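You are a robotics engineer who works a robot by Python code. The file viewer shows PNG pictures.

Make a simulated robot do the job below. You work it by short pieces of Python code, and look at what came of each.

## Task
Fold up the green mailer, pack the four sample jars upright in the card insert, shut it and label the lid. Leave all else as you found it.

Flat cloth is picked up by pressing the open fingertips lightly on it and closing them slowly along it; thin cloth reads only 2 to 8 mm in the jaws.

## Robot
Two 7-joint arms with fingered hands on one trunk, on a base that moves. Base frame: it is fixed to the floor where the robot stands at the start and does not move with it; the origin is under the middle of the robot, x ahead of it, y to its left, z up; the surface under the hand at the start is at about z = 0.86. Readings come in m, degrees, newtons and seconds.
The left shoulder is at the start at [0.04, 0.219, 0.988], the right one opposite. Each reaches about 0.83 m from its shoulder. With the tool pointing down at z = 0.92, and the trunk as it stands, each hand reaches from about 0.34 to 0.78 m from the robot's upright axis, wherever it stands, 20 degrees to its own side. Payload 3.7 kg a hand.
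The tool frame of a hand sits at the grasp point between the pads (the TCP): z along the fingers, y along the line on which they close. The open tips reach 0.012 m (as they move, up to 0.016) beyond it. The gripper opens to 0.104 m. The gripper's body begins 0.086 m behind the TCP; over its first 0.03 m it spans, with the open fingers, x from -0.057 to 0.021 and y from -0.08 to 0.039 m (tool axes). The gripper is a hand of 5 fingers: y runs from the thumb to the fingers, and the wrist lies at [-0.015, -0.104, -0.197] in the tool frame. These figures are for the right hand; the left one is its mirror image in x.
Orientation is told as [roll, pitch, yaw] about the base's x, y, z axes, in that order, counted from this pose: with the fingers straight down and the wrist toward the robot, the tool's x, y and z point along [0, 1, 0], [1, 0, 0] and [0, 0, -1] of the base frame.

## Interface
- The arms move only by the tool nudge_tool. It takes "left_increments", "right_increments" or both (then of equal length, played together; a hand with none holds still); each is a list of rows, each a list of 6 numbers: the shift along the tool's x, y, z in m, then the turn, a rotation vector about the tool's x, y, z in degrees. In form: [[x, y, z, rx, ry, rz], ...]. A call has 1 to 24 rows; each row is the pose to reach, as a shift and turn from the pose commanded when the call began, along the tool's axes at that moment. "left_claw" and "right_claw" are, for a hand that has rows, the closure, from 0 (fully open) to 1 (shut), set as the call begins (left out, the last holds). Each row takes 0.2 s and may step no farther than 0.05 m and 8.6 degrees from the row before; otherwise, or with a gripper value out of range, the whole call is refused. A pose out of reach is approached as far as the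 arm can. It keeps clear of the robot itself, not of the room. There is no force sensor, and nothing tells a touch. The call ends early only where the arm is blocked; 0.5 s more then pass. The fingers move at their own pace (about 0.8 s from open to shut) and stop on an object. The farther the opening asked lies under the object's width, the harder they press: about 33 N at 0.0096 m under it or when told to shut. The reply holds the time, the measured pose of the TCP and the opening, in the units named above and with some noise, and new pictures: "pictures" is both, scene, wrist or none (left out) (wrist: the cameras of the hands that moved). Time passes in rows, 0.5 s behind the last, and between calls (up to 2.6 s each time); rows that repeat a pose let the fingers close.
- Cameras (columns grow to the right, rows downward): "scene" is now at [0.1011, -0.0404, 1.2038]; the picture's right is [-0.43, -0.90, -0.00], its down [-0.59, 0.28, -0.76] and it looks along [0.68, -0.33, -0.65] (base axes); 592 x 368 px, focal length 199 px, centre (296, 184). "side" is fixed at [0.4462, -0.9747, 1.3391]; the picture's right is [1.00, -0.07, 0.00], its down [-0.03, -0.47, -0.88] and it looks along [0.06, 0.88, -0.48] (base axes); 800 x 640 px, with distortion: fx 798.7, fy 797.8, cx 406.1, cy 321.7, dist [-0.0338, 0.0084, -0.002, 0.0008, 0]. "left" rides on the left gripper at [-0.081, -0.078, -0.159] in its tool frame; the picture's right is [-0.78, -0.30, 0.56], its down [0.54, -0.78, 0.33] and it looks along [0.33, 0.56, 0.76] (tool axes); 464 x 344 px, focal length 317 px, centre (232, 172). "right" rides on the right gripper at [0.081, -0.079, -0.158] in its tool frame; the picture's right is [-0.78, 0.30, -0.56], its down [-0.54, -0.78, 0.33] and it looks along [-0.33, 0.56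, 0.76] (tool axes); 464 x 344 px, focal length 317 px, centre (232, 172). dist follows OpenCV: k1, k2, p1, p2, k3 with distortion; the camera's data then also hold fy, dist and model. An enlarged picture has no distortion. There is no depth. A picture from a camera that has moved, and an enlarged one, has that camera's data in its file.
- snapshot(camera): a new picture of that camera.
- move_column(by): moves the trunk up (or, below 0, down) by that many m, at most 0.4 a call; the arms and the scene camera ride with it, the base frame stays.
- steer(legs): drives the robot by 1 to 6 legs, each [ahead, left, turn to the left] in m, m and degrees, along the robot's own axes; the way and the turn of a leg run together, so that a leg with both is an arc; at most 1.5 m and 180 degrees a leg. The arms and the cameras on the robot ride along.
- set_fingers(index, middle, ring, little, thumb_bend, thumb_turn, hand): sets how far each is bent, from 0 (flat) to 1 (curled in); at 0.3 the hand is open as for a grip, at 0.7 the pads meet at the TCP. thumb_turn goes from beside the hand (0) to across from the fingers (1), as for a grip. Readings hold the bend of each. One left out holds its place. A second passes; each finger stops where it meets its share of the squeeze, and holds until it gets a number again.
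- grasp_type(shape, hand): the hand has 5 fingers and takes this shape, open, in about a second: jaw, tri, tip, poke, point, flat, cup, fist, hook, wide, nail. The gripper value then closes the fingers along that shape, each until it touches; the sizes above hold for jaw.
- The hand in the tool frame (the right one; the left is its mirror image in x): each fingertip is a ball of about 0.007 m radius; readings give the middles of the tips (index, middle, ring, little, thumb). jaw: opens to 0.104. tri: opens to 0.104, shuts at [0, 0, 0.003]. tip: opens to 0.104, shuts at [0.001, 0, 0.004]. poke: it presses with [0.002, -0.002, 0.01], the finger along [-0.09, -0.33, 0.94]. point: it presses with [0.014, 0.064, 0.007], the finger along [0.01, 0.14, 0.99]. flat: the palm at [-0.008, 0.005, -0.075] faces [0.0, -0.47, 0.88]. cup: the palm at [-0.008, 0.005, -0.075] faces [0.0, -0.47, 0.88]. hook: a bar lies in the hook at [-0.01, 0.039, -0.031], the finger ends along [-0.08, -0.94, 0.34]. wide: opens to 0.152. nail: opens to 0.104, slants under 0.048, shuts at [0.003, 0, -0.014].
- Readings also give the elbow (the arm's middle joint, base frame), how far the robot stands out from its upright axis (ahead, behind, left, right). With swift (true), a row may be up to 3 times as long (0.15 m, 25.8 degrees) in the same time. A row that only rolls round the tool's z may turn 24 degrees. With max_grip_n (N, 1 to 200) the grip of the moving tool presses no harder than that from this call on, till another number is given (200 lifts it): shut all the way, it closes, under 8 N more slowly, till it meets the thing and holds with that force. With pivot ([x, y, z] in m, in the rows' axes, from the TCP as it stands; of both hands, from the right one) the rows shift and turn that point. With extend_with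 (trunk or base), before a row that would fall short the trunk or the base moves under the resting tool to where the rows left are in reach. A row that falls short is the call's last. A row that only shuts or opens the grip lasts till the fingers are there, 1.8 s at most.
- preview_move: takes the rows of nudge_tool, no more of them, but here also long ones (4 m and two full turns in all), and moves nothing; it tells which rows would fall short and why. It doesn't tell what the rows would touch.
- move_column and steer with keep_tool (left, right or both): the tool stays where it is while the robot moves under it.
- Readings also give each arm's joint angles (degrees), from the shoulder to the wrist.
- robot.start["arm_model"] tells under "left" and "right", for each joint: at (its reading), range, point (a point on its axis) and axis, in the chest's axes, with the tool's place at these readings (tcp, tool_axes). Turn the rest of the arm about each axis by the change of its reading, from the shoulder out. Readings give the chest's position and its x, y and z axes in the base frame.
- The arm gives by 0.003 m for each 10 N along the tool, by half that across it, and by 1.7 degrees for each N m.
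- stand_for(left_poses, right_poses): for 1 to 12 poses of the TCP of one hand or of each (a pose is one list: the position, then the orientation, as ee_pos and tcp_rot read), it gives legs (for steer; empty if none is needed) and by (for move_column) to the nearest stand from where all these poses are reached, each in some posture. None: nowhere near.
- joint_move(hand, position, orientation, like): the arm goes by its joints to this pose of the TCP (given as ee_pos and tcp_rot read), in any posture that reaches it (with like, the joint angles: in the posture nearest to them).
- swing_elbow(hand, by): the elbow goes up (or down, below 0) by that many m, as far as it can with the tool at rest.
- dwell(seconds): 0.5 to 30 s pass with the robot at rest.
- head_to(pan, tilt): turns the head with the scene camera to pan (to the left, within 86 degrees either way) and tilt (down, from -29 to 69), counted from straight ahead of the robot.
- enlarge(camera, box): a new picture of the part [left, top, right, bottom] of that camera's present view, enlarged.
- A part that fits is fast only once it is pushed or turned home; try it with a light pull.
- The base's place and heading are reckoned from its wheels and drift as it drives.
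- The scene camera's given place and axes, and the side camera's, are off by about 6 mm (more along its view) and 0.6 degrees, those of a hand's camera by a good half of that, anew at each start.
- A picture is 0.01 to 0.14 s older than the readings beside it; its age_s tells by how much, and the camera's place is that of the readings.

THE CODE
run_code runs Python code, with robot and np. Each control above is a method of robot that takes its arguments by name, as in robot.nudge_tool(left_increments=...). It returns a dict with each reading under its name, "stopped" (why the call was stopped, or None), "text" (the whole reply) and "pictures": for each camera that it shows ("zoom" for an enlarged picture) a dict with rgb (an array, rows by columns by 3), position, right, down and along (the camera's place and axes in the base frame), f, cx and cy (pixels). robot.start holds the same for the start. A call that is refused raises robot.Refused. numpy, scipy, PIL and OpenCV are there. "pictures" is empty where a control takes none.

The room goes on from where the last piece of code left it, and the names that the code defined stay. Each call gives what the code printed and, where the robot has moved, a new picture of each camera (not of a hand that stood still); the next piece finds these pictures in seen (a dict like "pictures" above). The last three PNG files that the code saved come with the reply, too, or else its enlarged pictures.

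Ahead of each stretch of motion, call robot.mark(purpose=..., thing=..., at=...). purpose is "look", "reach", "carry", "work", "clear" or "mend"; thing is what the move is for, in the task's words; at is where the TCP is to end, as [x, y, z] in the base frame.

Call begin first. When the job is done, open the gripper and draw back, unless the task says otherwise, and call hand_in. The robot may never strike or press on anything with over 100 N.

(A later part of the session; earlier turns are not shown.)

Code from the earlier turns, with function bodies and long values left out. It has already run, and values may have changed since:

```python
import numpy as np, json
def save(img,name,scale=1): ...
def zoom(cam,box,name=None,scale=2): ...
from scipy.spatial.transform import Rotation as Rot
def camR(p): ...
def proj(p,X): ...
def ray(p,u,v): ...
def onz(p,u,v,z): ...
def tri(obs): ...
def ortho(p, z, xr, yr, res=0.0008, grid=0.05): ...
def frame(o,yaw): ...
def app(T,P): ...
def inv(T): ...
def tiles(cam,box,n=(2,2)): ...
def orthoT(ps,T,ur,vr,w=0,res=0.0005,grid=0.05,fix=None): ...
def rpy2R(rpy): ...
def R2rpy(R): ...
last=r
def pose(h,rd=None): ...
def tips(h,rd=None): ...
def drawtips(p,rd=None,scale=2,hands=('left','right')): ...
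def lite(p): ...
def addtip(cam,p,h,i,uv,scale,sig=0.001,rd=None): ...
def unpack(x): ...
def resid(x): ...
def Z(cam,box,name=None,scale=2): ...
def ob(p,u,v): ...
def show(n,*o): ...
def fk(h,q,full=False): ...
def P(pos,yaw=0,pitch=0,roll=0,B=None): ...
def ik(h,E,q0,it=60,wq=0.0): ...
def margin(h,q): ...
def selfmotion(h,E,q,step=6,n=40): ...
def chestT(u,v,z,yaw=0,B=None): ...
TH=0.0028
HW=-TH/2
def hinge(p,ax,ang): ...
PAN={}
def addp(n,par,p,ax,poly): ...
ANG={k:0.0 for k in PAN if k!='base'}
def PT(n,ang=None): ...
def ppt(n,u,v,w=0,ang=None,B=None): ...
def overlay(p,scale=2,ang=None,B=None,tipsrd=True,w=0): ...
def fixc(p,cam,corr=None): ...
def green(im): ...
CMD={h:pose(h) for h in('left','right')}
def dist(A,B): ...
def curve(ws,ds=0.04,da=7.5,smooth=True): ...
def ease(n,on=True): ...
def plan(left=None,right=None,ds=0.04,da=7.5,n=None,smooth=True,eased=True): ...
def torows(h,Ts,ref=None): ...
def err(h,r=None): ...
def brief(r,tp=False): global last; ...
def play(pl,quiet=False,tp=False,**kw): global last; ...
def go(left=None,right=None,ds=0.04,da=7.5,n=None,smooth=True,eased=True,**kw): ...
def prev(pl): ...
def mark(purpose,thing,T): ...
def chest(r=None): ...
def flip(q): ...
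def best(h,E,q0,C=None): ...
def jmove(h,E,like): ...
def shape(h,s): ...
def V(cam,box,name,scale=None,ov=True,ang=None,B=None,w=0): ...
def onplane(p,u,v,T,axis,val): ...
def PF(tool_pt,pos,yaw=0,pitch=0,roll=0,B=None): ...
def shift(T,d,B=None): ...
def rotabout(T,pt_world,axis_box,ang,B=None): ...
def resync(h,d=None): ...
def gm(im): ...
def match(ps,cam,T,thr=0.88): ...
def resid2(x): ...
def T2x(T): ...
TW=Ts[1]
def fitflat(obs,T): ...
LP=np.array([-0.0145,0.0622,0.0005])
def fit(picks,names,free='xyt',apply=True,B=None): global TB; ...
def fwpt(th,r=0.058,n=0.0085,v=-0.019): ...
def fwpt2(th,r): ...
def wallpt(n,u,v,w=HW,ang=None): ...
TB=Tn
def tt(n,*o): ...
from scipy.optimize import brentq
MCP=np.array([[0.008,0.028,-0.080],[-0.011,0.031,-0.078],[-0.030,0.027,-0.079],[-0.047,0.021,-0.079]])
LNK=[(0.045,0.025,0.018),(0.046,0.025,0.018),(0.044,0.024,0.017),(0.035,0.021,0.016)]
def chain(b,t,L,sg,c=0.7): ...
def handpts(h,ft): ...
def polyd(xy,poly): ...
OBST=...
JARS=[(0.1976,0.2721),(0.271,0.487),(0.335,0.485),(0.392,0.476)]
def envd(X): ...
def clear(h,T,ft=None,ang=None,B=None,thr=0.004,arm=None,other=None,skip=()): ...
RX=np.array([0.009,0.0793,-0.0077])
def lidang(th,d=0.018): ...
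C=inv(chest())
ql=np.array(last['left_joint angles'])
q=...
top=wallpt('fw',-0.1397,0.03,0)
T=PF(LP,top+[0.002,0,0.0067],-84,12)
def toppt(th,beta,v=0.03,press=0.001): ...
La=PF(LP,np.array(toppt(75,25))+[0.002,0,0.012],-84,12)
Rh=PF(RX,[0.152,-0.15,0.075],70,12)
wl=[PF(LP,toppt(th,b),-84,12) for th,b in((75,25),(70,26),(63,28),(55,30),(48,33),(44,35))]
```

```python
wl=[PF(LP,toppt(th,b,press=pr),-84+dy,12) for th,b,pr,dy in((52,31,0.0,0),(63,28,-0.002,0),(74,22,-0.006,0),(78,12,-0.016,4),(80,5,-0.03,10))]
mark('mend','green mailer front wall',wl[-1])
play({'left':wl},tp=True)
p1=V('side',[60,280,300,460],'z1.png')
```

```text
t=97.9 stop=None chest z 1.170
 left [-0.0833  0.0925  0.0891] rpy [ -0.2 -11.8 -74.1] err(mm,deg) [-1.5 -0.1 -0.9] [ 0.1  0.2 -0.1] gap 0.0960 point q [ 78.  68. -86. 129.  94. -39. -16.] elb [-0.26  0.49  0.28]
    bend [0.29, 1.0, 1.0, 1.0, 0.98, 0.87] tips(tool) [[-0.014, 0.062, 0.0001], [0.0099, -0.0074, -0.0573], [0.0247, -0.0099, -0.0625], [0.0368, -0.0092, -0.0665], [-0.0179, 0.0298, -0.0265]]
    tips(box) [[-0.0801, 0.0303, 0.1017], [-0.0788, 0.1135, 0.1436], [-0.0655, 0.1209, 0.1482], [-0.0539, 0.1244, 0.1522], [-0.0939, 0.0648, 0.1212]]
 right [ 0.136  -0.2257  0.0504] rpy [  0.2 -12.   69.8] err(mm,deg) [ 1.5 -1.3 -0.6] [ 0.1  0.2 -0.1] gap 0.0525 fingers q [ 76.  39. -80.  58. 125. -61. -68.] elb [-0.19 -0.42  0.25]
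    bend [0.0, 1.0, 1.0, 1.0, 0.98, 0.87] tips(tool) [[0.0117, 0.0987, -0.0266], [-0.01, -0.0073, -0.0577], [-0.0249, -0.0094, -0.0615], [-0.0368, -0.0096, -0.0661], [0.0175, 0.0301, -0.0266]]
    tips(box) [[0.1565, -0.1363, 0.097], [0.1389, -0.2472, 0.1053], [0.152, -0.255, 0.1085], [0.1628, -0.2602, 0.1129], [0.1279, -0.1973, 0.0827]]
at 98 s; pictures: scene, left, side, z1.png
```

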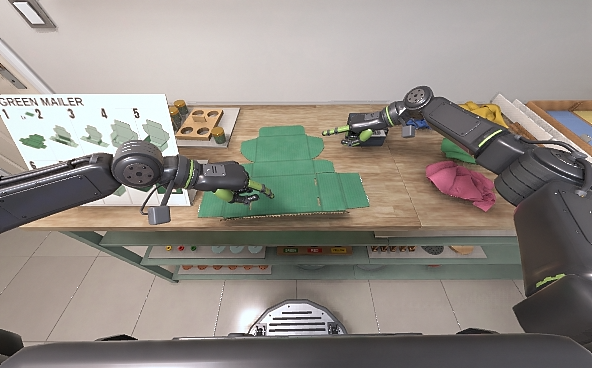

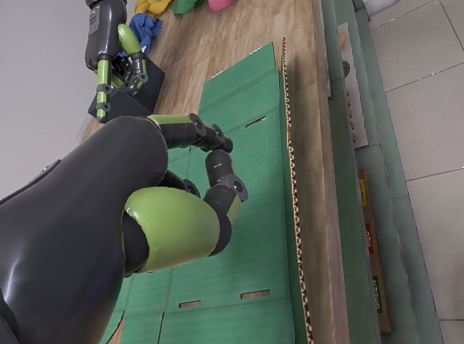

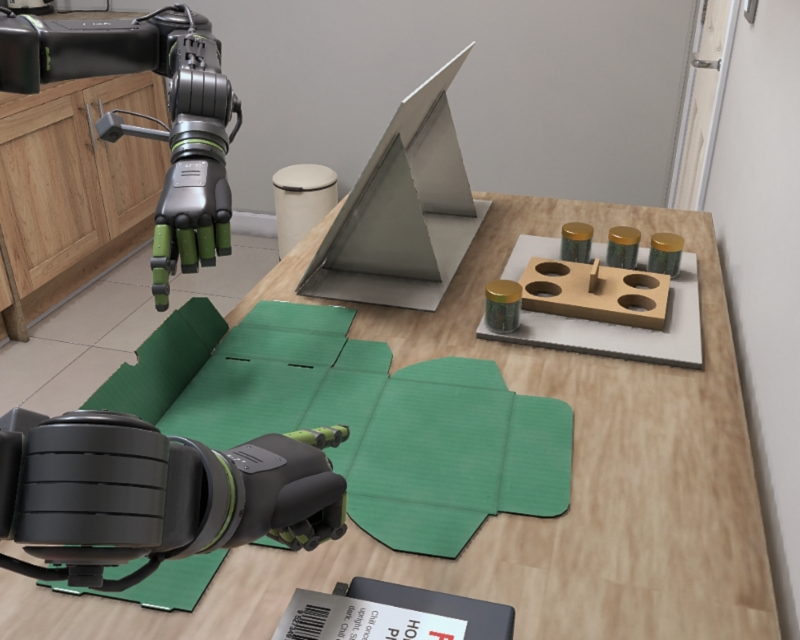

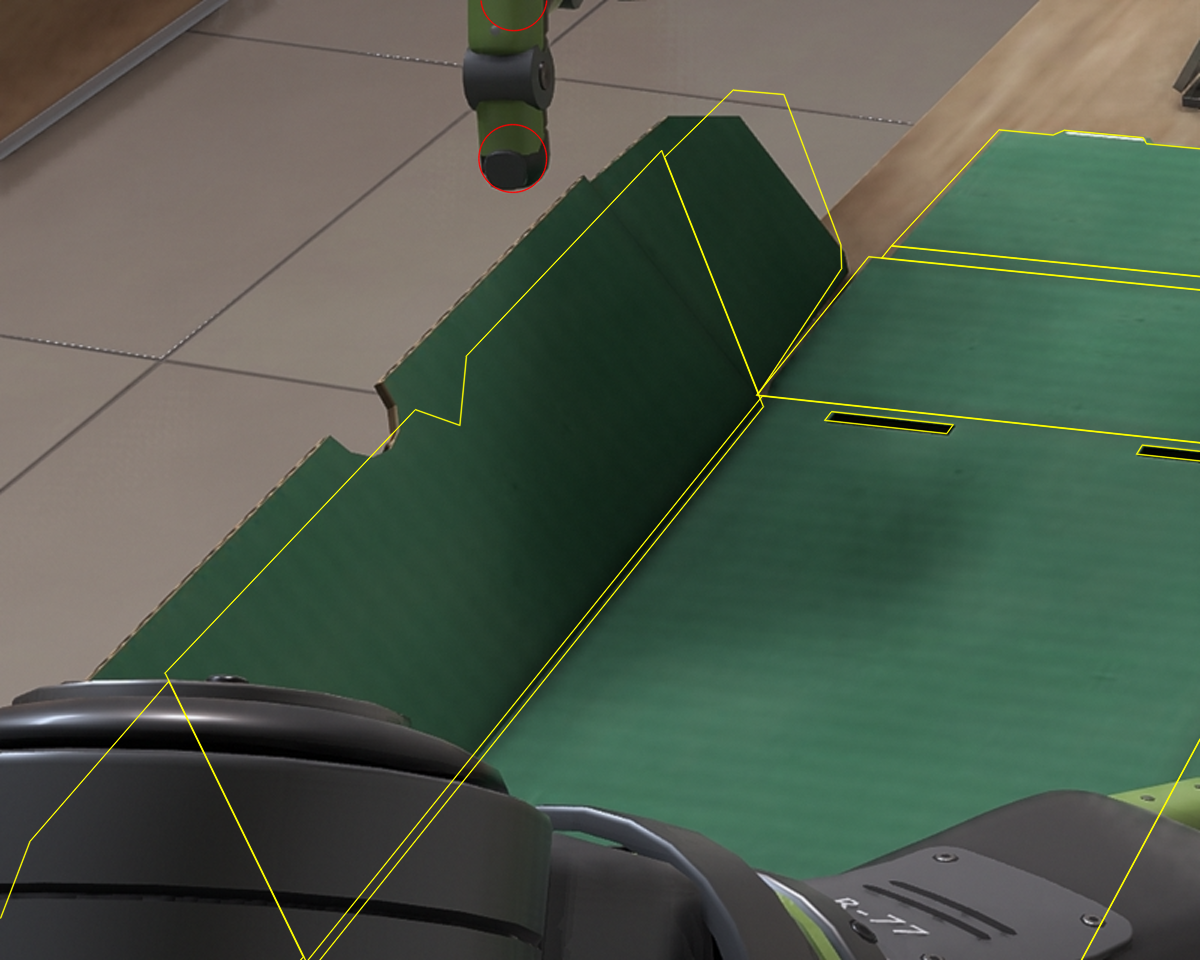

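```python
fit([(p1,331,437,'fw',-.1397,-.011,0),(p1,382,380,'fw',-.1397,.011,0),(p1,585,176,'fw',-.1397,.1051,0),(p1,740,117,'feL',-.1217,.1726,0)],['fw','feL'],'')
RX=np.array([0.0117,0.0987,-0.0266]);TP=np.array([-0.001,0,0.004])
pp=wallpt('fw',-0.1217,-0.03,ang={'fw':68})
G=PF(TP,pp,0,8);G0=PF(TP,pp+[-0.008,0,0.045],-5,5);G1=PF(TP,pp+[0.03,0,0.15],0,0)
r=robot.grasp_type(shape='tip',hand='left');brief(r,True)
pl=plan([PF(TP,pp+[0.0,0.07,0.065],-45,5),G0,G,PF(TP,pp+[0.005,0,0.06],0,4),G1]);prev(pl)
```

```text
base {} in TW [-0.0421  0.0263  3.1884] {'fw': 57.6, 'feL': -3.6} res mm [-0.3 -0.7  0.1 -0.1 -0.4 -0.5 -0.4 -0.8]
t=98.8 stop=None chest z 1.170
 left [-0.0834  0.0925  0.089 ] rpy [ -0.2 -11.8 -74.1] err(mm,deg) [-1.6 -0.1 -1. ] [ 0.1  0.2 -0.1] gap 0.0997 tip q [ 78.  68. -86. 129.  94. -39. -16.] elb [-0.26  0.49  0.28]
    bend [0.3, 0.94, 0.96, 0.97, 0.33, 0.97] tips(tool) [[-0.0006, 0.0584, 0.0018], [0.0083, -0.0036, -0.0485], [0.0257, -0.0082, -0.0571], [0.0373, -0.0094, -0.062], [-0.0006, -0.054, 0.0027]]
    tips(box) [[-0.0682, 0.037, 0.0992], [-0.079, 0.1077, 0.1357], [-0.0639, 0.1185, 0.1431], [-0.0533, 0.1238, 0.1476], [-0.0984, 0.1426, 0.0753]]
 right [ 0.1359 -0.2256  0.0504] rpy [  0.2 -12.   69.8] err(mm,deg) [ 1.5 -1.2 -0.6] [ 0.1  0.2 -0.1] gap 0.0525 fingers q [ 76.  39. -80.  58. 125. -61. -68.] elb [-0.19 -0.42  0.25]
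    bend [0.0, 1.0, 1.0, 1.0, 0.98, 0.87] tips(tool) [[0.0117, 0.0987, -0.0266], [-0.01, -0.0073, -0.0577], [-0.0249, -0.0094, -0.0615], [-0.0368, -0.0096, -0.0661], [0.0175, 0.0301, -0.0266]]
    tips(box) [[0.1564, -0.1362, 0.097], [0.1389, -0.2471, 0.1053], [0.1519, -0.2549, 0.1085], [0.1627, -0.2601, 0.1129], [0.1279, -0.1972, 0.0827]]
16 rows; every row is in reach
left fingertips at the last pose, as now bent (base frame): [[0.307, -0.311, 1.06], [0.249, -0.284, 1.11], [0.249, -0.268, 1.119], [0.252, -0.256, 1.124], [0.197, -0.28, 1.059]]
at 99 s; pictures: scene, left, side
```

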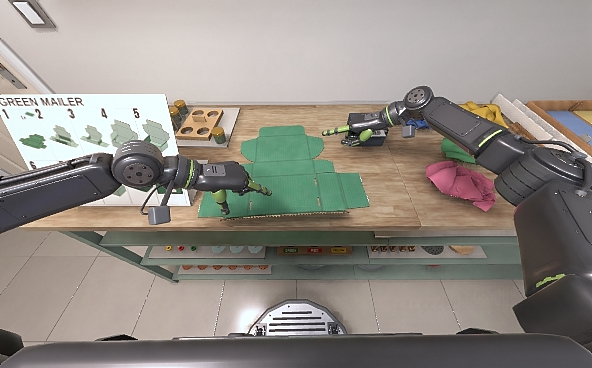

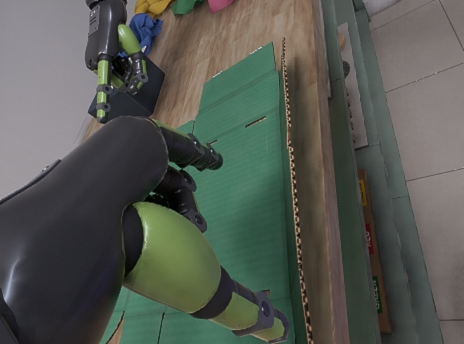

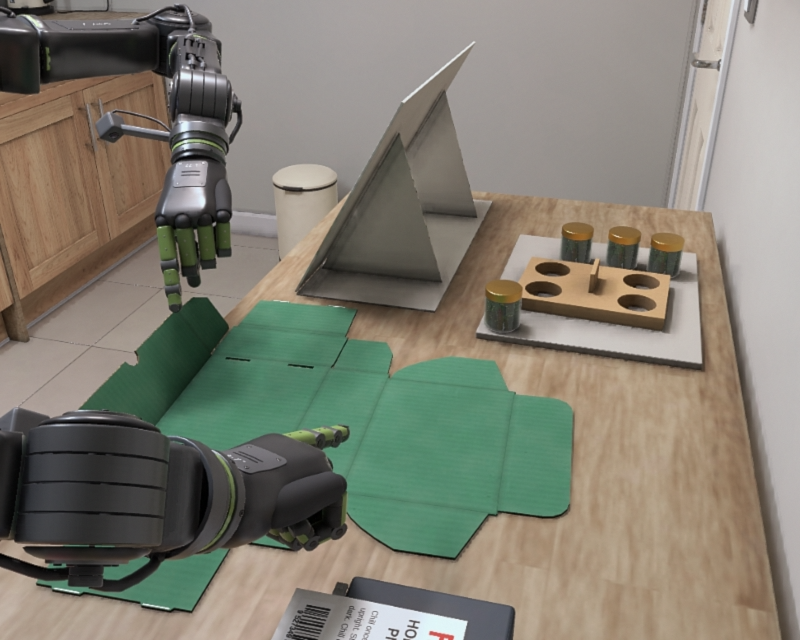

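```python
import inspect
print(ANG); print(pp, TP)
print(np.round(inv(TB)@G,4)); print(np.round(inv(TB)@G1,4))
```

```text
{'fw': np.float64(57.595345565116446), 'bw': 0.0, 'lid': 0.0, 'tuck': 0.0, 'feL': np.float64(-3.5929554125488945), 'beL': 0.0, 'swL': 0.0, 'stL': 0.0, 'iwL': 0.0, 'lfL': 0.0, 'feR': np.float64(-3.4813210034170123), 'beR': 0.0, 'swR': 0.0, 'stR': 0.0, 'iwR': 0.0, 'lfR': 0.0}
[-0.0904 -0.03    0.0449] [-0.001  0.     0.004]
[[-0.      0.9903  0.1392 -0.091 ]
 [ 1.      0.     -0.     -0.029 ]
 [ 0.      0.1392 -0.9903  0.0489]
 [ 0.      0.      0.      1.    ]]
[[-0.      1.      0.     -0.0604]
 [ 1.     -0.      0.     -0.029 ]
 [ 0.      0.     -1.      0.1989]
 [ 0.      0.      0.      1.    ]]
at 99 s; pictures: none, as the robot has not moved
```

```python
p1=V('scene',[130,60,470,300],'a.png',ov=True)
p2=V('side',[200,150,700,550],'b.png',ov=True)
print(last['text'])
for k,d in PAN.items(): print(k,d.get('par'),d.get('p'),d.get('ax'),np.round(d['poly'],4).tolist())
```

```text
clock: 98.8
left_ee_pos: [0.2622, -0.1701, 0.9519]
left_tcp_rot: [-0.2, -11.8, -89.5]
left_finger_gap: 0.0997
left_shape: tip
left_bend: [0.3, 0.94, 0.96, 0.97, 0.33, 0.97]
left_fingertips: [[-0.0006, 0.0584, 0.0018], [0.0083, -0.0036, -0.0485], [0.0257, -0.0082, -0.0571], [0.0373, -0.0094, -0.062], [-0.0006, -0.054, 0.0027]]
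left_joint angles: [77.7, 68.1, -85.9, 128.8, 93.9, -39.3, -16.1]
left_elbow: [0.1995, 0.2587, 1.1436]
right_ee_pos: [0.3891, -0.5351, 0.9133]
right_tcp_rot: [0.2, -12.0, 54.4]
right_finger_gap: 0.0525
right_shape: fingers
right_bend: [0.0, 1.0, 1.0, 1.0, 0.98, 0.87]
right_fingertips: [[0.0117, 0.0987, -0.0266], [-0.01, -0.0073, -0.0577], [-0.0249, -0.0094, -0.0615], [-0.0368, -0.0096, -0.0661], [0.0175, 0.0301, -0.0266]]
right_joint angles: [76.5, 38.6, -80.3, 57.9, 125.3, -60.6, -68.5]
right_elbow: [0.0234, -0.6397, 1.1158]
trunk travel left (down, up): [-0.408, 0.063]
robot x, y, heading: [-0.1243, -0.165, -18.7]
stands out: [0.667, 0.338, 0.571, 0.468]
chest position: [-0.1225, -0.1654, 1.1703]
chest axes: [[0.9472, -0.3205, -0.0023], [0.3205, 0.9472, -0.0002], [0.0023, -0.0006, 1.0]]
head pan, tilt: [0.0, 52.0]
base None None None [[-0.0717, -0.1081], [-0.0717, 0.1081], [0.0717, 0.1081], [0.0717, -0.1081]]
fw base [-0.0717  0.     -0.0014] (0, 1, 0) [[-0.0717, -0.1051], [-0.1397, -0.1051], [-0.1397, -0.011], [-0.1295, 0.0], [-0.1397, 0.011], [-0.1397, 0.1051], [-0.0717, 0.1051]]
bw base [ 0.0717  0.     -0.0014] (0, -1, 0) [[0.0717, -0.1051], [0.1399, -0.1051], [0.1399, 0.1051], [0.0717, 0.1051]]
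lid bw [ 0.1399  0.     -0.0014] (0, -1, 0) [[0.1399, -0.0971], [0.2796, -0.0971], [0.2796, 0.0971], [0.1399, 0.0971]]
tuck lid [ 0.2796  0.     -0.0014] (0, -1, 0) [[0.2796, -0.0926], [0.3197, -0.0926], [0.3357, -0.0867], [0.3416, -0.0707], [0.3416, 0.0707], [0.3357, 0.0867], [0.3197, 0.0926], [0.2796, 0.0926]]
feL fw [ 0.      0.1051 -0.0014] (1, 0, 0) [[-0.0752, 0.1051], [-0.0752, 0.1683], [-0.0797, 0.1726], [-0.1217, 0.1726], [-0.1345, 0.1484], [-0.1379, 0.1051]]
beL bw [ 0.      0.1051 -0.0014] (1, 0, 0) [[0.0752, 0.1051], [0.0752, 0.1683], [0.0797, 0.1726], [0.1217, 0.1726], [0.1345, 0.1484], [0.1379, 0.1051]]
swL base [ 0.      0.1081 -0.0014] (1, 0, 0) [[-0.0732, 0.1081], [-0.0732, 0.1768], [0.0732, 0.1768], [0.0732, 0.1081]]
stL swL [ 0.      0.1768 -0.0014] (1, 0, 0) [[-0.0697, 0.1768], [-0.0697, 0.1833], [0.0697, 0.1833], [0.0697, 0.1768]]
iwL stL [ 0.      0.1833 -0.0014] (1, 0, 0) [[-0.0697, 0.1833], [-0.0659, 0.2493], [-0.0508, 0.2493], [-0.0488, 0.2525], [-0.0269, 0.2525], [-0.0249, 0.2493], [0.0249, 0.2493], [0.0269, 0.2525], [0.0488, 0.2525], [0.0508, 0.2493], [0.0659, 0.2493], [0.0697, 0.1833]]
lfL lid [ 0.      0.0971 -0.0014] (1, 0, 0) [[0.1424, 0.0971], [0.1454, 0.1076], [0.1574, 0.1245], [0.1773, 0.1404], [0.2022, 0.1561], [0.2523, 0.1561], [0.2729, 0.0971]]
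feR fw [ 0.     -0.1051 -0.0014] (-1, 0, 0) [[-0.0752, -0.1051], [-0.0752, -0.1683], [-0.0797, -0.1726], [-0.1217, -0.1726], [-0.1345, -0.1484], [-0.1379, -0.1051]]
beR bw [ 0.     -0.1051 -0.0014] (-1, 0, 0) [[0.0752, -0.1051], [0.0752, -0.1683], [0.0797, -0.1726], [0.1217, -0.1726], [0.1345, -0.1484], [0.1379, -0.1051]]
swR base [ 0.     -0.1081 -0.0014] (-1, 0, 0) [[-0.0732, -0.1081], [-0.0732, -0.1768], [0.0732, -0.1768], [0.0732, -0.1081]]
stR swR [ 0.     -0.1768 -0.0014] (-1, 0, 0) [[-0.0697, -0.1768], [-0.0697, -0.1833], [0.0697, -0.1833], [0.0697, -0.1768]]
iwR stR [ 0.     -0.1833 -0.0014] (-1, 0, 0) [[-0.0697, -0.1833], [-0.0659, -0.2493], [-0.0508, -0.2493], [-0.0488, -0.2525], [-0.0269, -0.2525], [-0.0249, -0.2493], [0.0249, -0.2493], [0.0269, -0.2525], [0.0488, -0.2525], [0.0508, -0.2493], [0.0659, -0.2493], [0.0697, -0.1833]]
lfR lid [ 0.     -0.0971 -0.0014] (-1, 0, 0) [[0.1424, -0.0971], [0.1454, -0.1076], [0.1574, -0.1245], [0.1773, -0.1404], [0.2022, -0.1561], [0.2523, -0.1561], [0.2729, -0.0971]]
at 99 s; pictures: a.png, b.png
```

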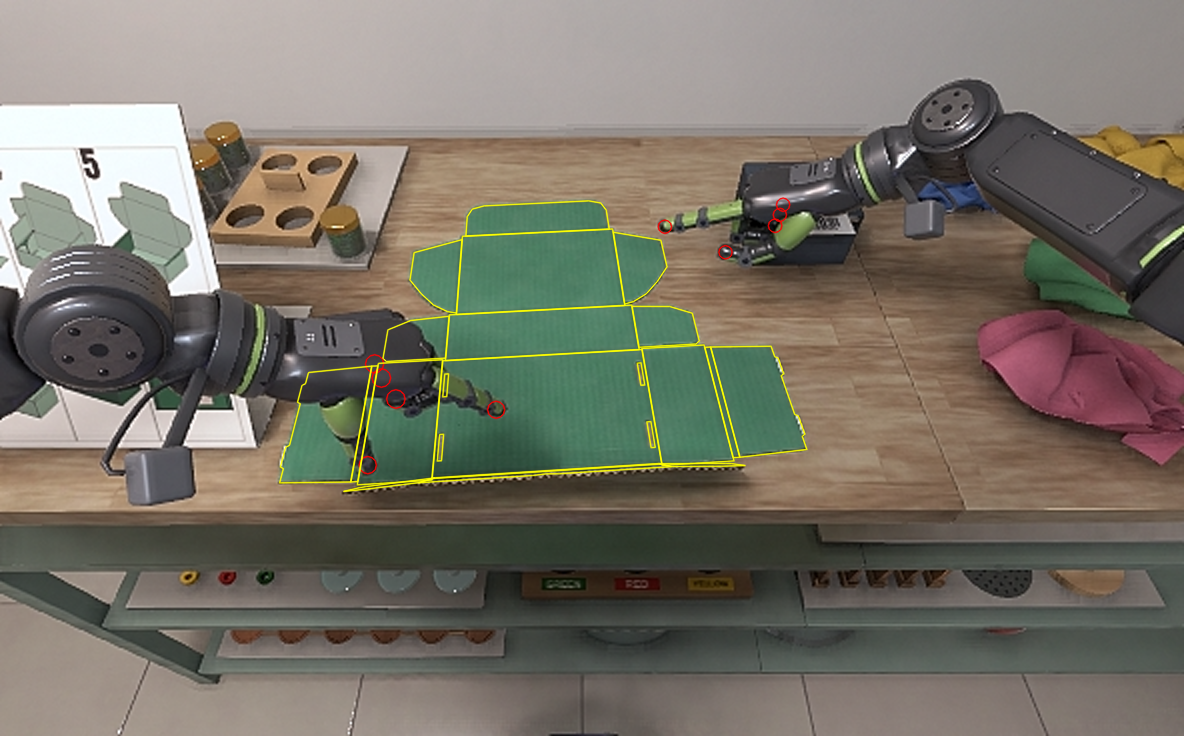

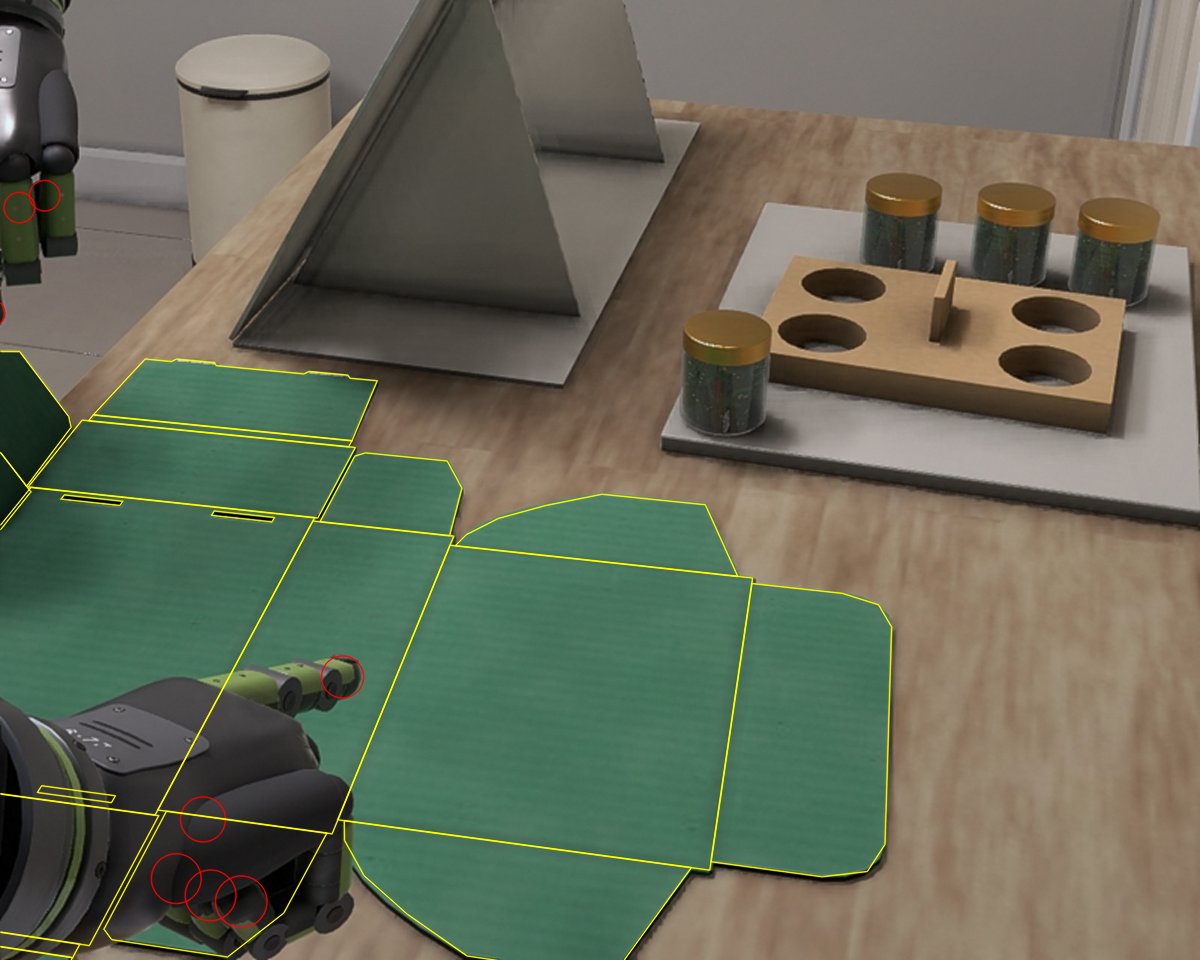

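```python
mark('reach','green mailer',G)
pl=plan(left=[PF(TP,pp+[0,0.07,0.065],-45,5),G0,G])
for T in pl['left']: print(np.round(app(inv(TB),T[:3,3]),3),clear('left',T,other=('right',CMD['right'],None)))
```

```text
[-0.083  0.087  0.094] 
[-0.085  0.074  0.103] 
[-0.087  0.061  0.11 ] 
[-0.089  0.048  0.113] 
[-0.091  0.035  0.114] 
[-0.093  0.019  0.113] 
[-0.095  0.002  0.11 ] 
[-0.097 -0.014  0.106] 
[-0.098 -0.025  0.101] 
[-0.099 -0.029  0.093] 
[-0.094 -0.029  0.066] 
[-0.091 -0.029  0.049]
at 99 s; pictures: none, as the robot has not moved
```

```python
mark('reach','green mailer',G)
r=play(pl,tp=True,left_claw=0.25)
p1=V('scene',[170,130,400,290],'a.png',ov=True)
```

```text
t=102.3 stop=None chest z 1.170
 left [-0.0954 -0.031   0.0505] rpy [ 0. -8.  0.] err(mm,deg) [-4.4 -2.   1.6] [-0. -0.  0.] gap 0.0776 tip q [  88.   12. -105.  130.   40. -104.  121.] elb [-0.09  0.24  0.29]
    bend [0.4, 0.93, 0.95, 0.96, 0.41, 1.0] tips(tool) [[0.0002, 0.0459, 0.0043], [0.0087, -0.0038, -0.0466], [0.0251, -0.007, -0.0551], [0.0372, -0.0078, -0.0608], [0.0001, -0.0474, 0.0029]]
    tips(box) [[-0.0494, -0.0308, 0.0526], [-0.1057, -0.0223, 0.0961], [-0.11, -0.0059, 0.1041], [-0.1116, 0.0062, 0.1096], [-0.1419, -0.031, 0.041]]
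 right [ 0.1367 -0.2276  0.0517] rpy [  0.3 -12.1  69.8] err(mm,deg) [ 2.2 -3.2  0.7] [ 0.2  0.2 -0.1] gap 0.0525 fingers q [ 77.  39. -82.  58. 126. -60. -69.] elb [-0.19 -0.43  0.25]
    bend [0.0, 1.0, 1.0, 1.0, 0.98, 0.87] tips(tool) [[0.0117, 0.0987, -0.0266], [-0.01, -0.0073, -0.0577], [-0.0249, -0.0094, -0.0615], [-0.0368, -0.0096, -0.0661], [0.0175, 0.0301, -0.0266]]
    tips(box) [[0.1572, -0.1383, 0.0985], [0.1397, -0.2492, 0.1065], [0.1528, -0.257, 0.1097], [0.1636, -0.2622, 0.1141], [0.1286, -0.1993, 0.0841]]
at 102 s; pictures: scene, left, side, a.png
```

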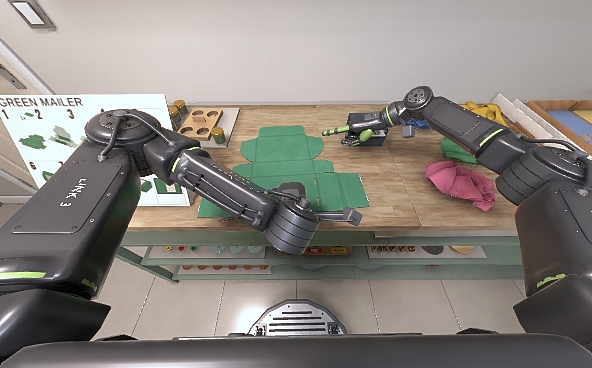

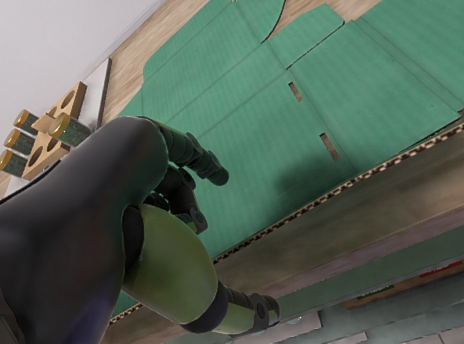

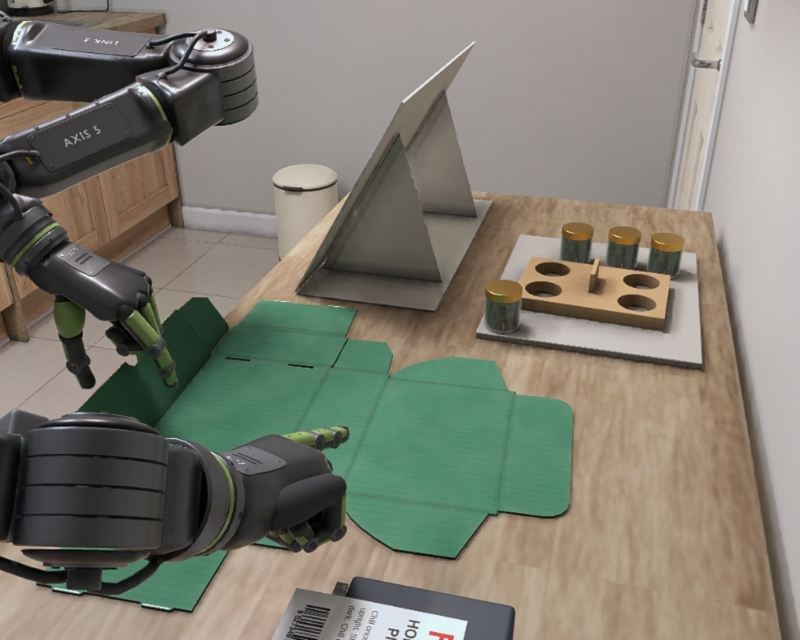

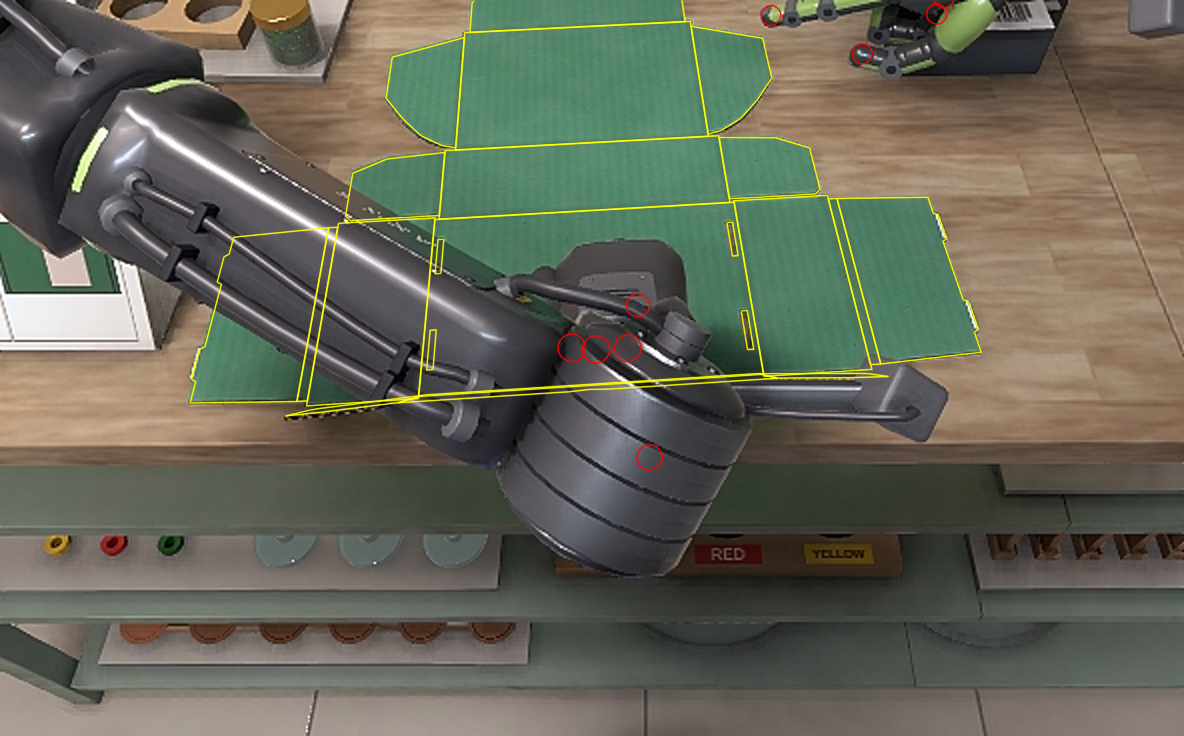

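```python
mark('work','green mailer',G1)
r=play({'left':[CMD['left']]},left_claw=1.0,max_grip_n=15,tp=True)
if r['left_finger_gap']<0.012:
    r=go(left=[PF(TP,pp+[0.005,0,0.06],0,4),G1],ds=0.03,tp=True)
p2=V('side',[50,150,650,630],'b.png',ov='t')
```

```text
t=105.8 stop=None chest z 1.170
 left [-0.0952 -0.0309  0.051 ] rpy [ 0.  -8.1  0.1] err(mm,deg) [-4.2 -1.9  2.1] [ 0.  -0.1  0.1] gap 0.0004 tip q [  88.   12. -105.  130.   40. -104.  121.] elb [-0.09  0.24  0.29]
    bend [0.71, 0.96, 0.98, 0.99, 0.67, 1.0] tips(tool) [[-0.0018, 0.0007, 0.0029], [0.0097, -0.004, -0.0516], [0.0249, -0.0074, -0.0597], [0.0359, -0.0076, -0.0668], [0.0001, -0.0115, 0.0031]]
    tips(box) [[-0.094, -0.0327, 0.0482], [-0.1064, -0.0212, 0.1015], [-0.1109, -0.006, 0.1091], [-0.1122, 0.005, 0.1161], [-0.1061, -0.0308, 0.0463]]
 right [ 0.1366 -0.2274  0.0517] rpy [  0.3 -12.1  69.8] err(mm,deg) [ 2.2 -3.   0.7] [ 0.2  0.2 -0.1] gap 0.0525 fingers q [ 77.  39. -82.  58. 126. -60. -69.] elb [-0.19 -0.43  0.25]
    bend [0.0, 1.0, 1.0, 1.0, 0.98, 0.87] tips(tool) [[0.0117, 0.0987, -0.0266], [-0.01, -0.0073, -0.0577], [-0.0249, -0.0094, -0.0615], [-0.0368, -0.0096, -0.0661], [0.0175, 0.0301, -0.0266]]
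    tips(box) [[0.1572, -0.1381, 0.0985], [0.1397, -0.249, 0.1065], [0.1527, -0.2568, 0.1097], [0.1635, -0.262, 0.1141], [0.1286, -0.1991, 0.0841]]
t=107.6 stop=None chest z 1.170
 left [-0.0623 -0.0319  0.1994] rpy [-0.1 -0.1  0.1] err(mm,deg) [-1.9 -2.9  0.4] [-0.1 -0.1  0.1] gap 0.0001 tip q [ 106.   18.  -86.  120.   71. -100.  104.] elb [-0.1   0.27  0.39]
    bend [0.7, 1.0, 1.0, 1.0, 0.67, 1.0] tips(tool) [[-0.0019, 0.0021, 0.004], [0.009, -0.0029, -0.0581], [0.025, -0.0037, -0.0656], [0.0375, -0.0064, -0.0713], [0.0003, -0.0101, 0.0021]]
    tips(box) [[-0.0602, -0.0338, 0.1954], [-0.0653, -0.0228, 0.2575], [-0.0662, -0.0068, 0.2649], [-0.0689, 0.0057, 0.2706], [-0.0724, -0.0316, 0.1973]]
 right [ 0.1366 -0.2277  0.0517] rpy [  0.3 -12.1  69.8] err(mm,deg) [ 2.1 -3.3  0.7] [ 0.2  0.2 -0.1] gap 0.0525 fingers q [ 77.  39. -81.  58. 126. -60. -69.] elb [-0.19 -0.43  0.25]
    bend [0.0, 1.0, 1.0, 1.0, 0.98, 0.87] tips(tool) [[0.0117, 0.0987, -0.0266], [-0.01, -0.0073, -0.0577], [-0.0249, -0.0094, -0.0615], [-0.0368, -0.0096, -0.0661], [0.0175, 0.0301, -0.0266]]
    tips(box) [[0.1571, -0.1384, 0.0985], [0.1397, -0.2493, 0.1065], [0.1527, -0.2571, 0.1097], [0.1635, -0.2623, 0.1141], [0.1286, -0.1994, 0.0841]]
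at 108 s; pictures: scene, left, side, b.png
```

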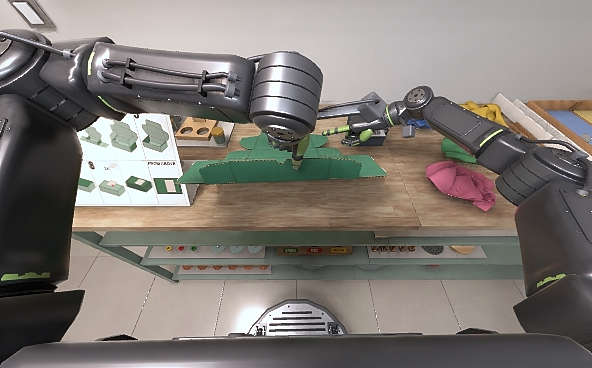

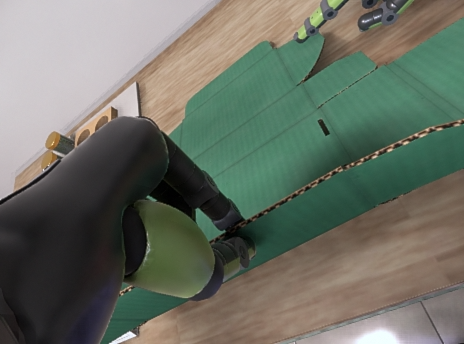

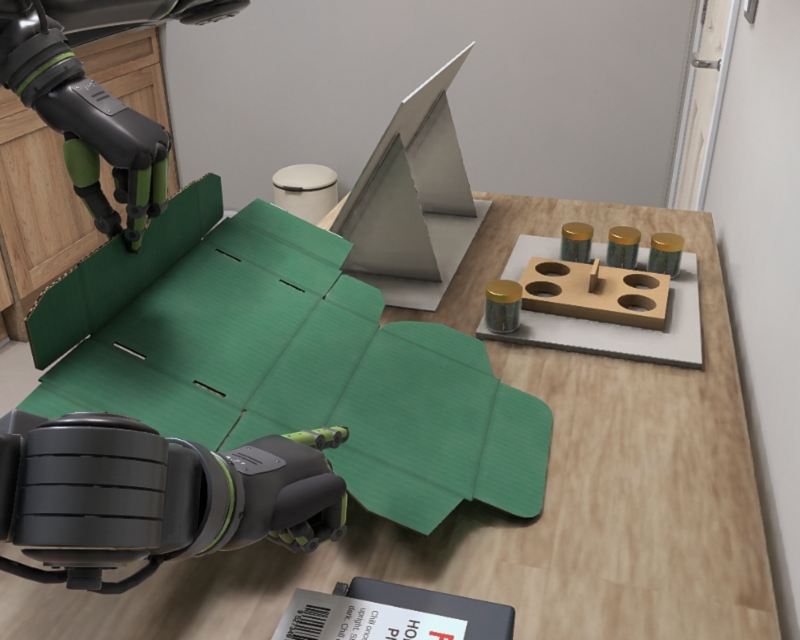

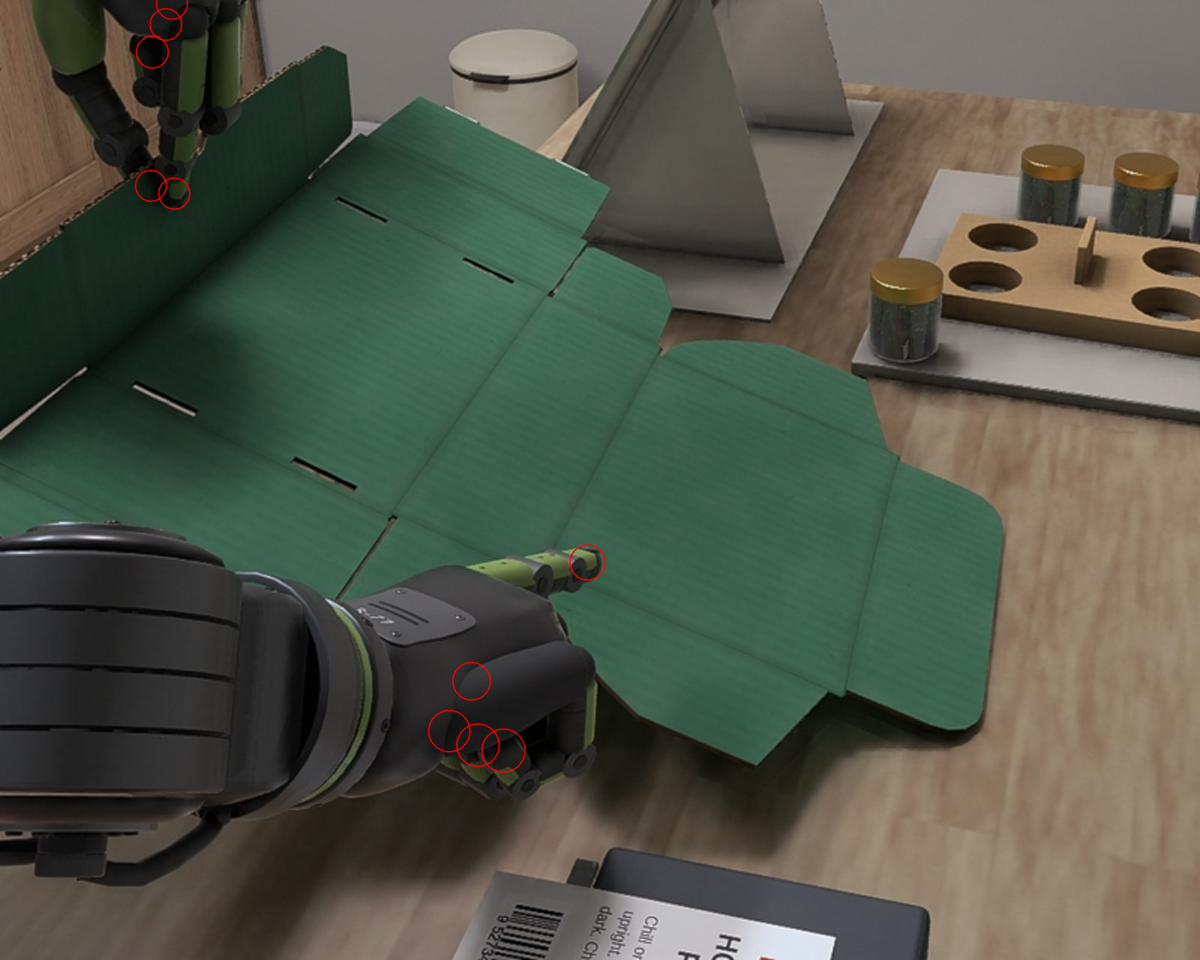

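```python
TBflat=TB.copy();ANGflat=dict(ANG)
B0=TB@frame([0.01,0,0.105],0) if False else TB.copy()
D=np.eye(4);D[:3,:3]=Rot.from_euler('y',21,degrees=True).as_matrix();D[:3,3]=[0.005,0,0.12];B0=TB@D
pk=[(p2,324,474,'base',0.038,-0.1021,0),(p2,165,398,'base',-0.038,-0.1021,0),(p2,488,270,'base',0.038,0.1021,0),(p2,362,210,'base',-0.038,0.1021,0),
(p2,395,518,'base',0.0735,-0.1065,0),(p2,551,295,'base',0.0735,0.1065,0),(p2,829,692,'lid',0.2729,-0.0971,0),(p2,756,764,'lfR',0.2523,-0.1561,0),(p2,640,715,'lfR',0.2022,-0.1561,0),
(p2,846,692,'lid',0.2796,-0.0926,0),(p2,899,456,'lid',0.2796,0.0926,0),(p2,417,98,'iwL',-0.0659,0.2493,0),(p2,610,188,'iwL',0.0659,0.2493,0),(p2,977,724,'tuck',0.3416,-0.0707,0),(p2,1002,520,'tuck',0.3416,0.0707,0),(p2,661,352,'bw',0.1399,0.101,0)]
TL,aL=fit(pk,['bw','lid','tuck','swL','lfR'],free='xyzrpt',apply=False,B=B0)
print(np.round(inv(TB)@TL,4))
aL={**aL,'fw':66,'swR':aL['swL']}
save(overlay(p2,1.5,aL,TL),'b.png')
p1=V('scene',[170,100,420,220],'a.png',ov=True,ang=aL,B=TL)
for n,u,v in [('beR',0.1379,-0.1051),('beR',0.1345,-0.1484),('beR',0.1217,-0.1726),('lid',0.1424,-0.0971),('lfR',0.1454,-0.1076),('lfR',0.1574,-0.1245),('lfR',0.1773,-0.1404),('lfR',0.2022,-0.1561),('lfR',0.2523,-0.1561),('tuck',0.3416,0),('iwR',0.0659,-0.2493),('base',-0.0717,0),('base',0.0717,0)]:
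    print(n,u,v,np.round(app(inv(TB),ppt(n,u,v,-0.0028,aL,TL)),4))
```

```text
base {'x': np.float64(-0.0041), 'y': np.float64(-0.004), 'z': np.float64(-0.0042), 'r': np.float64(1.0071), 'p': np.float64(1.1031), 't': np.float64(-1.3968)} in TW [-0.0422  0.0223  1.6811] {'bw': -0.2, 'lid': 4.0, 'tuck': -4.3, 'swL': -1.2, 'lfR': 2.5} res mm [-0.1  1.1 -0.7  1.1  0.5 -0.4 -0.3 -0.7 -0.2 -0.   0.  -0.7 -0.2 -0.7  0.8  0.2  0.5  0.3 -0.6 -1.1 -0.2  1.2  0.8 -0.1  0.4  0.6  0.8 -2.9 -0.4  6.7 -0.9
 -0.3]
[[ 0.9262  0.0294  0.3758 -0.0003]
 [-0.0244  0.9995 -0.018  -0.004 ]
 [-0.3762  0.0076  0.9265  0.1176]
 [ 0.      0.      0.      1.    ]]
beR 0.1379 -0.1051 [ 0.1232 -0.1123  0.0621]
beR 0.1345 -0.1484 [ 0.1188 -0.1555  0.0631]
beR 0.1217 -0.1726 [ 0.1062 -0.1794  0.0677]
lid 0.1424 -0.0971 [ 0.1278 -0.1045  0.0606]
lfR 0.1454 -0.1076 [ 0.1304 -0.1151  0.06  ]
lfR 0.1574 -0.1245 [ 0.1416 -0.1323  0.0568]
lfR 0.1773 -0.1404 [ 0.1602 -0.1487  0.0511]
lfR 0.2022 -0.1561 [ 0.1836 -0.165   0.0438]
lfR 0.2523 -0.1561 [ 0.2311 -0.1663  0.0281]
tuck 0.3416 0 [ 0.318  -0.0124 -0.0055]
iwR 0.0659 -0.2493 [ 0.0512 -0.2546  0.0855]
base -0.0717 0 [-0.0678 -0.0022  0.1419]
base 0.0717 0 [ 0.0651 -0.0057  0.088 ]
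at 108 s; pictures: b.png, a.png
```

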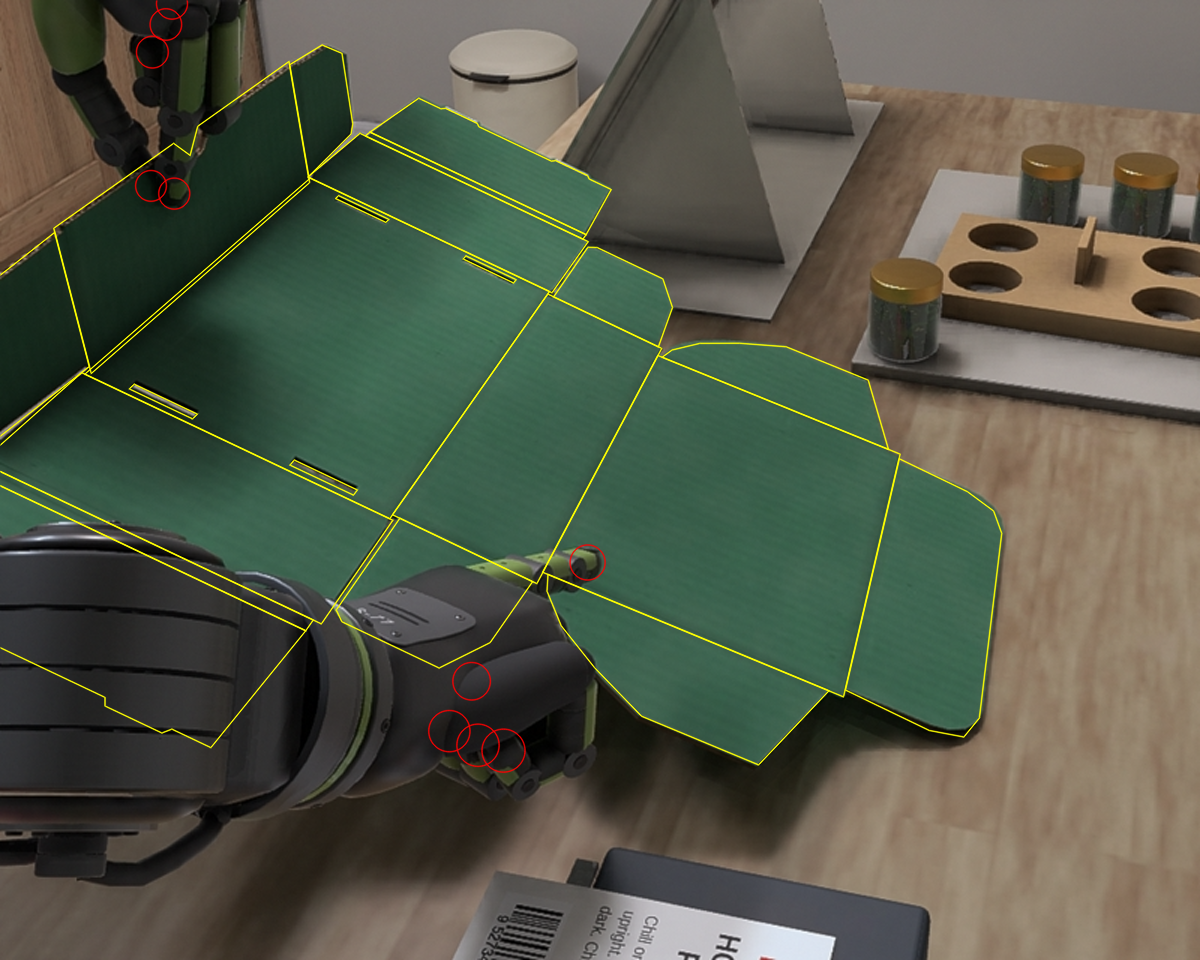

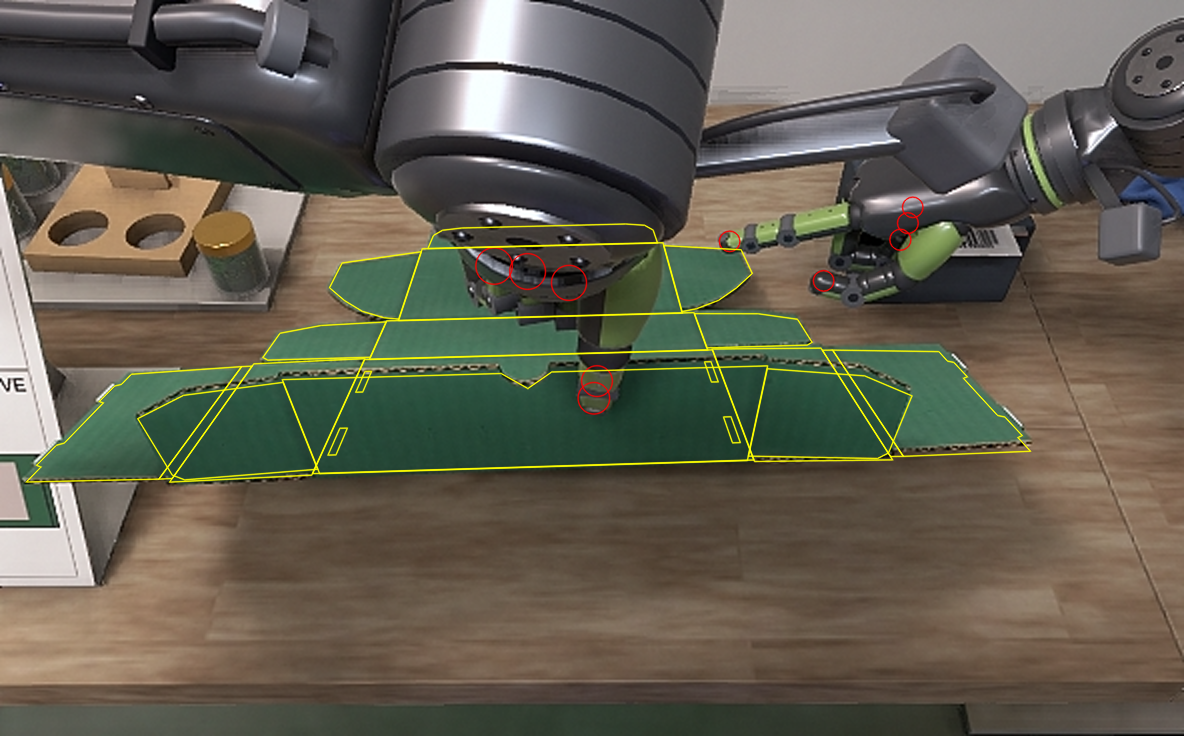

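```python
aL['tuck']=0;aL['lid']=3;aL['lfR']=0
OB=dict(OBST);print({k:np.round(v,3).tolist() for k,v in OBST.items()})
for tip,yaw,pit in [([0.150,-0.145,0.07],72,8),([0.147,-0.145,0.045],74,4),([0.147,-0.135,0.03],74,2),([0.153,-0.12,0.024],73,0),([0.157,-0.108,0.02],72,0),([0.157,-0.100,0.02],72,0),([0.157,-0.108,0.02],76,0),([0.157,-0.108,0.025],78,0)]:
    T=PF(RX,tip,yaw,pit)
    print(tip,yaw,pit,'| lifted:',clear('right',T,ang=aL,B=TL))
    for tilt in (-7,-9):
        B=TB@hinge([-0.0717,0,-0.0028],(0,1,0),tilt)
        if tip[2]<0.026: print('      tilt',tilt,clear('right',T,B=B))
```

```text
{'disp': [[0.171, -0.34, -0.01], [0.281, -0.22, 0.072]], 'label': [[0.134, -0.317, 0.069], [0.252, -0.238, 0.074]], 'tray': [[0.17, 0.247, -0.01], [0.44, 0.53, 0.005]], 'table': [[-0.15, -1.5, -0.05], [0.47, 0.9, -0.003]], 'wall': [[0.47, -2.0, -1.0], [0.6, 2.0, 2.0]]}
[0.15, -0.145, 0.07] 72 8 | lifted: label:ring2+9,ring3+10,little2+4,little3+5
[0.147, -0.145, 0.045] 74 4 | lifted: label:ring3+9,little2+6,little3+2; lfR:index3+2
[0.147, -0.135, 0.03] 74 2 | lifted: 
[0.153, -0.12, 0.024] 73 0 | lifted: lfR:index2+2
      tilt -7 lfR:index3-6
      tilt -9 lfR:index2+3,index3-1
[0.157, -0.108, 0.02] 72 0 | lifted: lfR:index1-3,index2-2
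      tilt -7 beR:thumb3+0; lfR:index2-4,index3-7
      tilt -9 lfR:index2-6,index3-5
[0.157, -0.1, 0.02] 72 0 | lifted: lfR:index1-6,index2-2
      tilt -7 lid:index3-1; beR:thumb3-3; lfR:index2-4,index3-7
      tilt -9 beR:thumb3+2; lfR:index2-8,index3-5
[0.157, -0.108, 0.02] 76 0 | lifted: lfR:index1-4,index2-3
      tilt -7 lfR:index2-5,index3-7
      tilt -9 lfR:index2-6,index3-5
[0.157, -0.108, 0.025] 78 0 | lifted: lfR:index1-8,index2-7
      tilt -7 lid:index3+4; lfR:index2+0,index3-7
      tilt -9 lfR:index2-8,index3-7
at 108 s; pictures: none, as the robot has not moved
```

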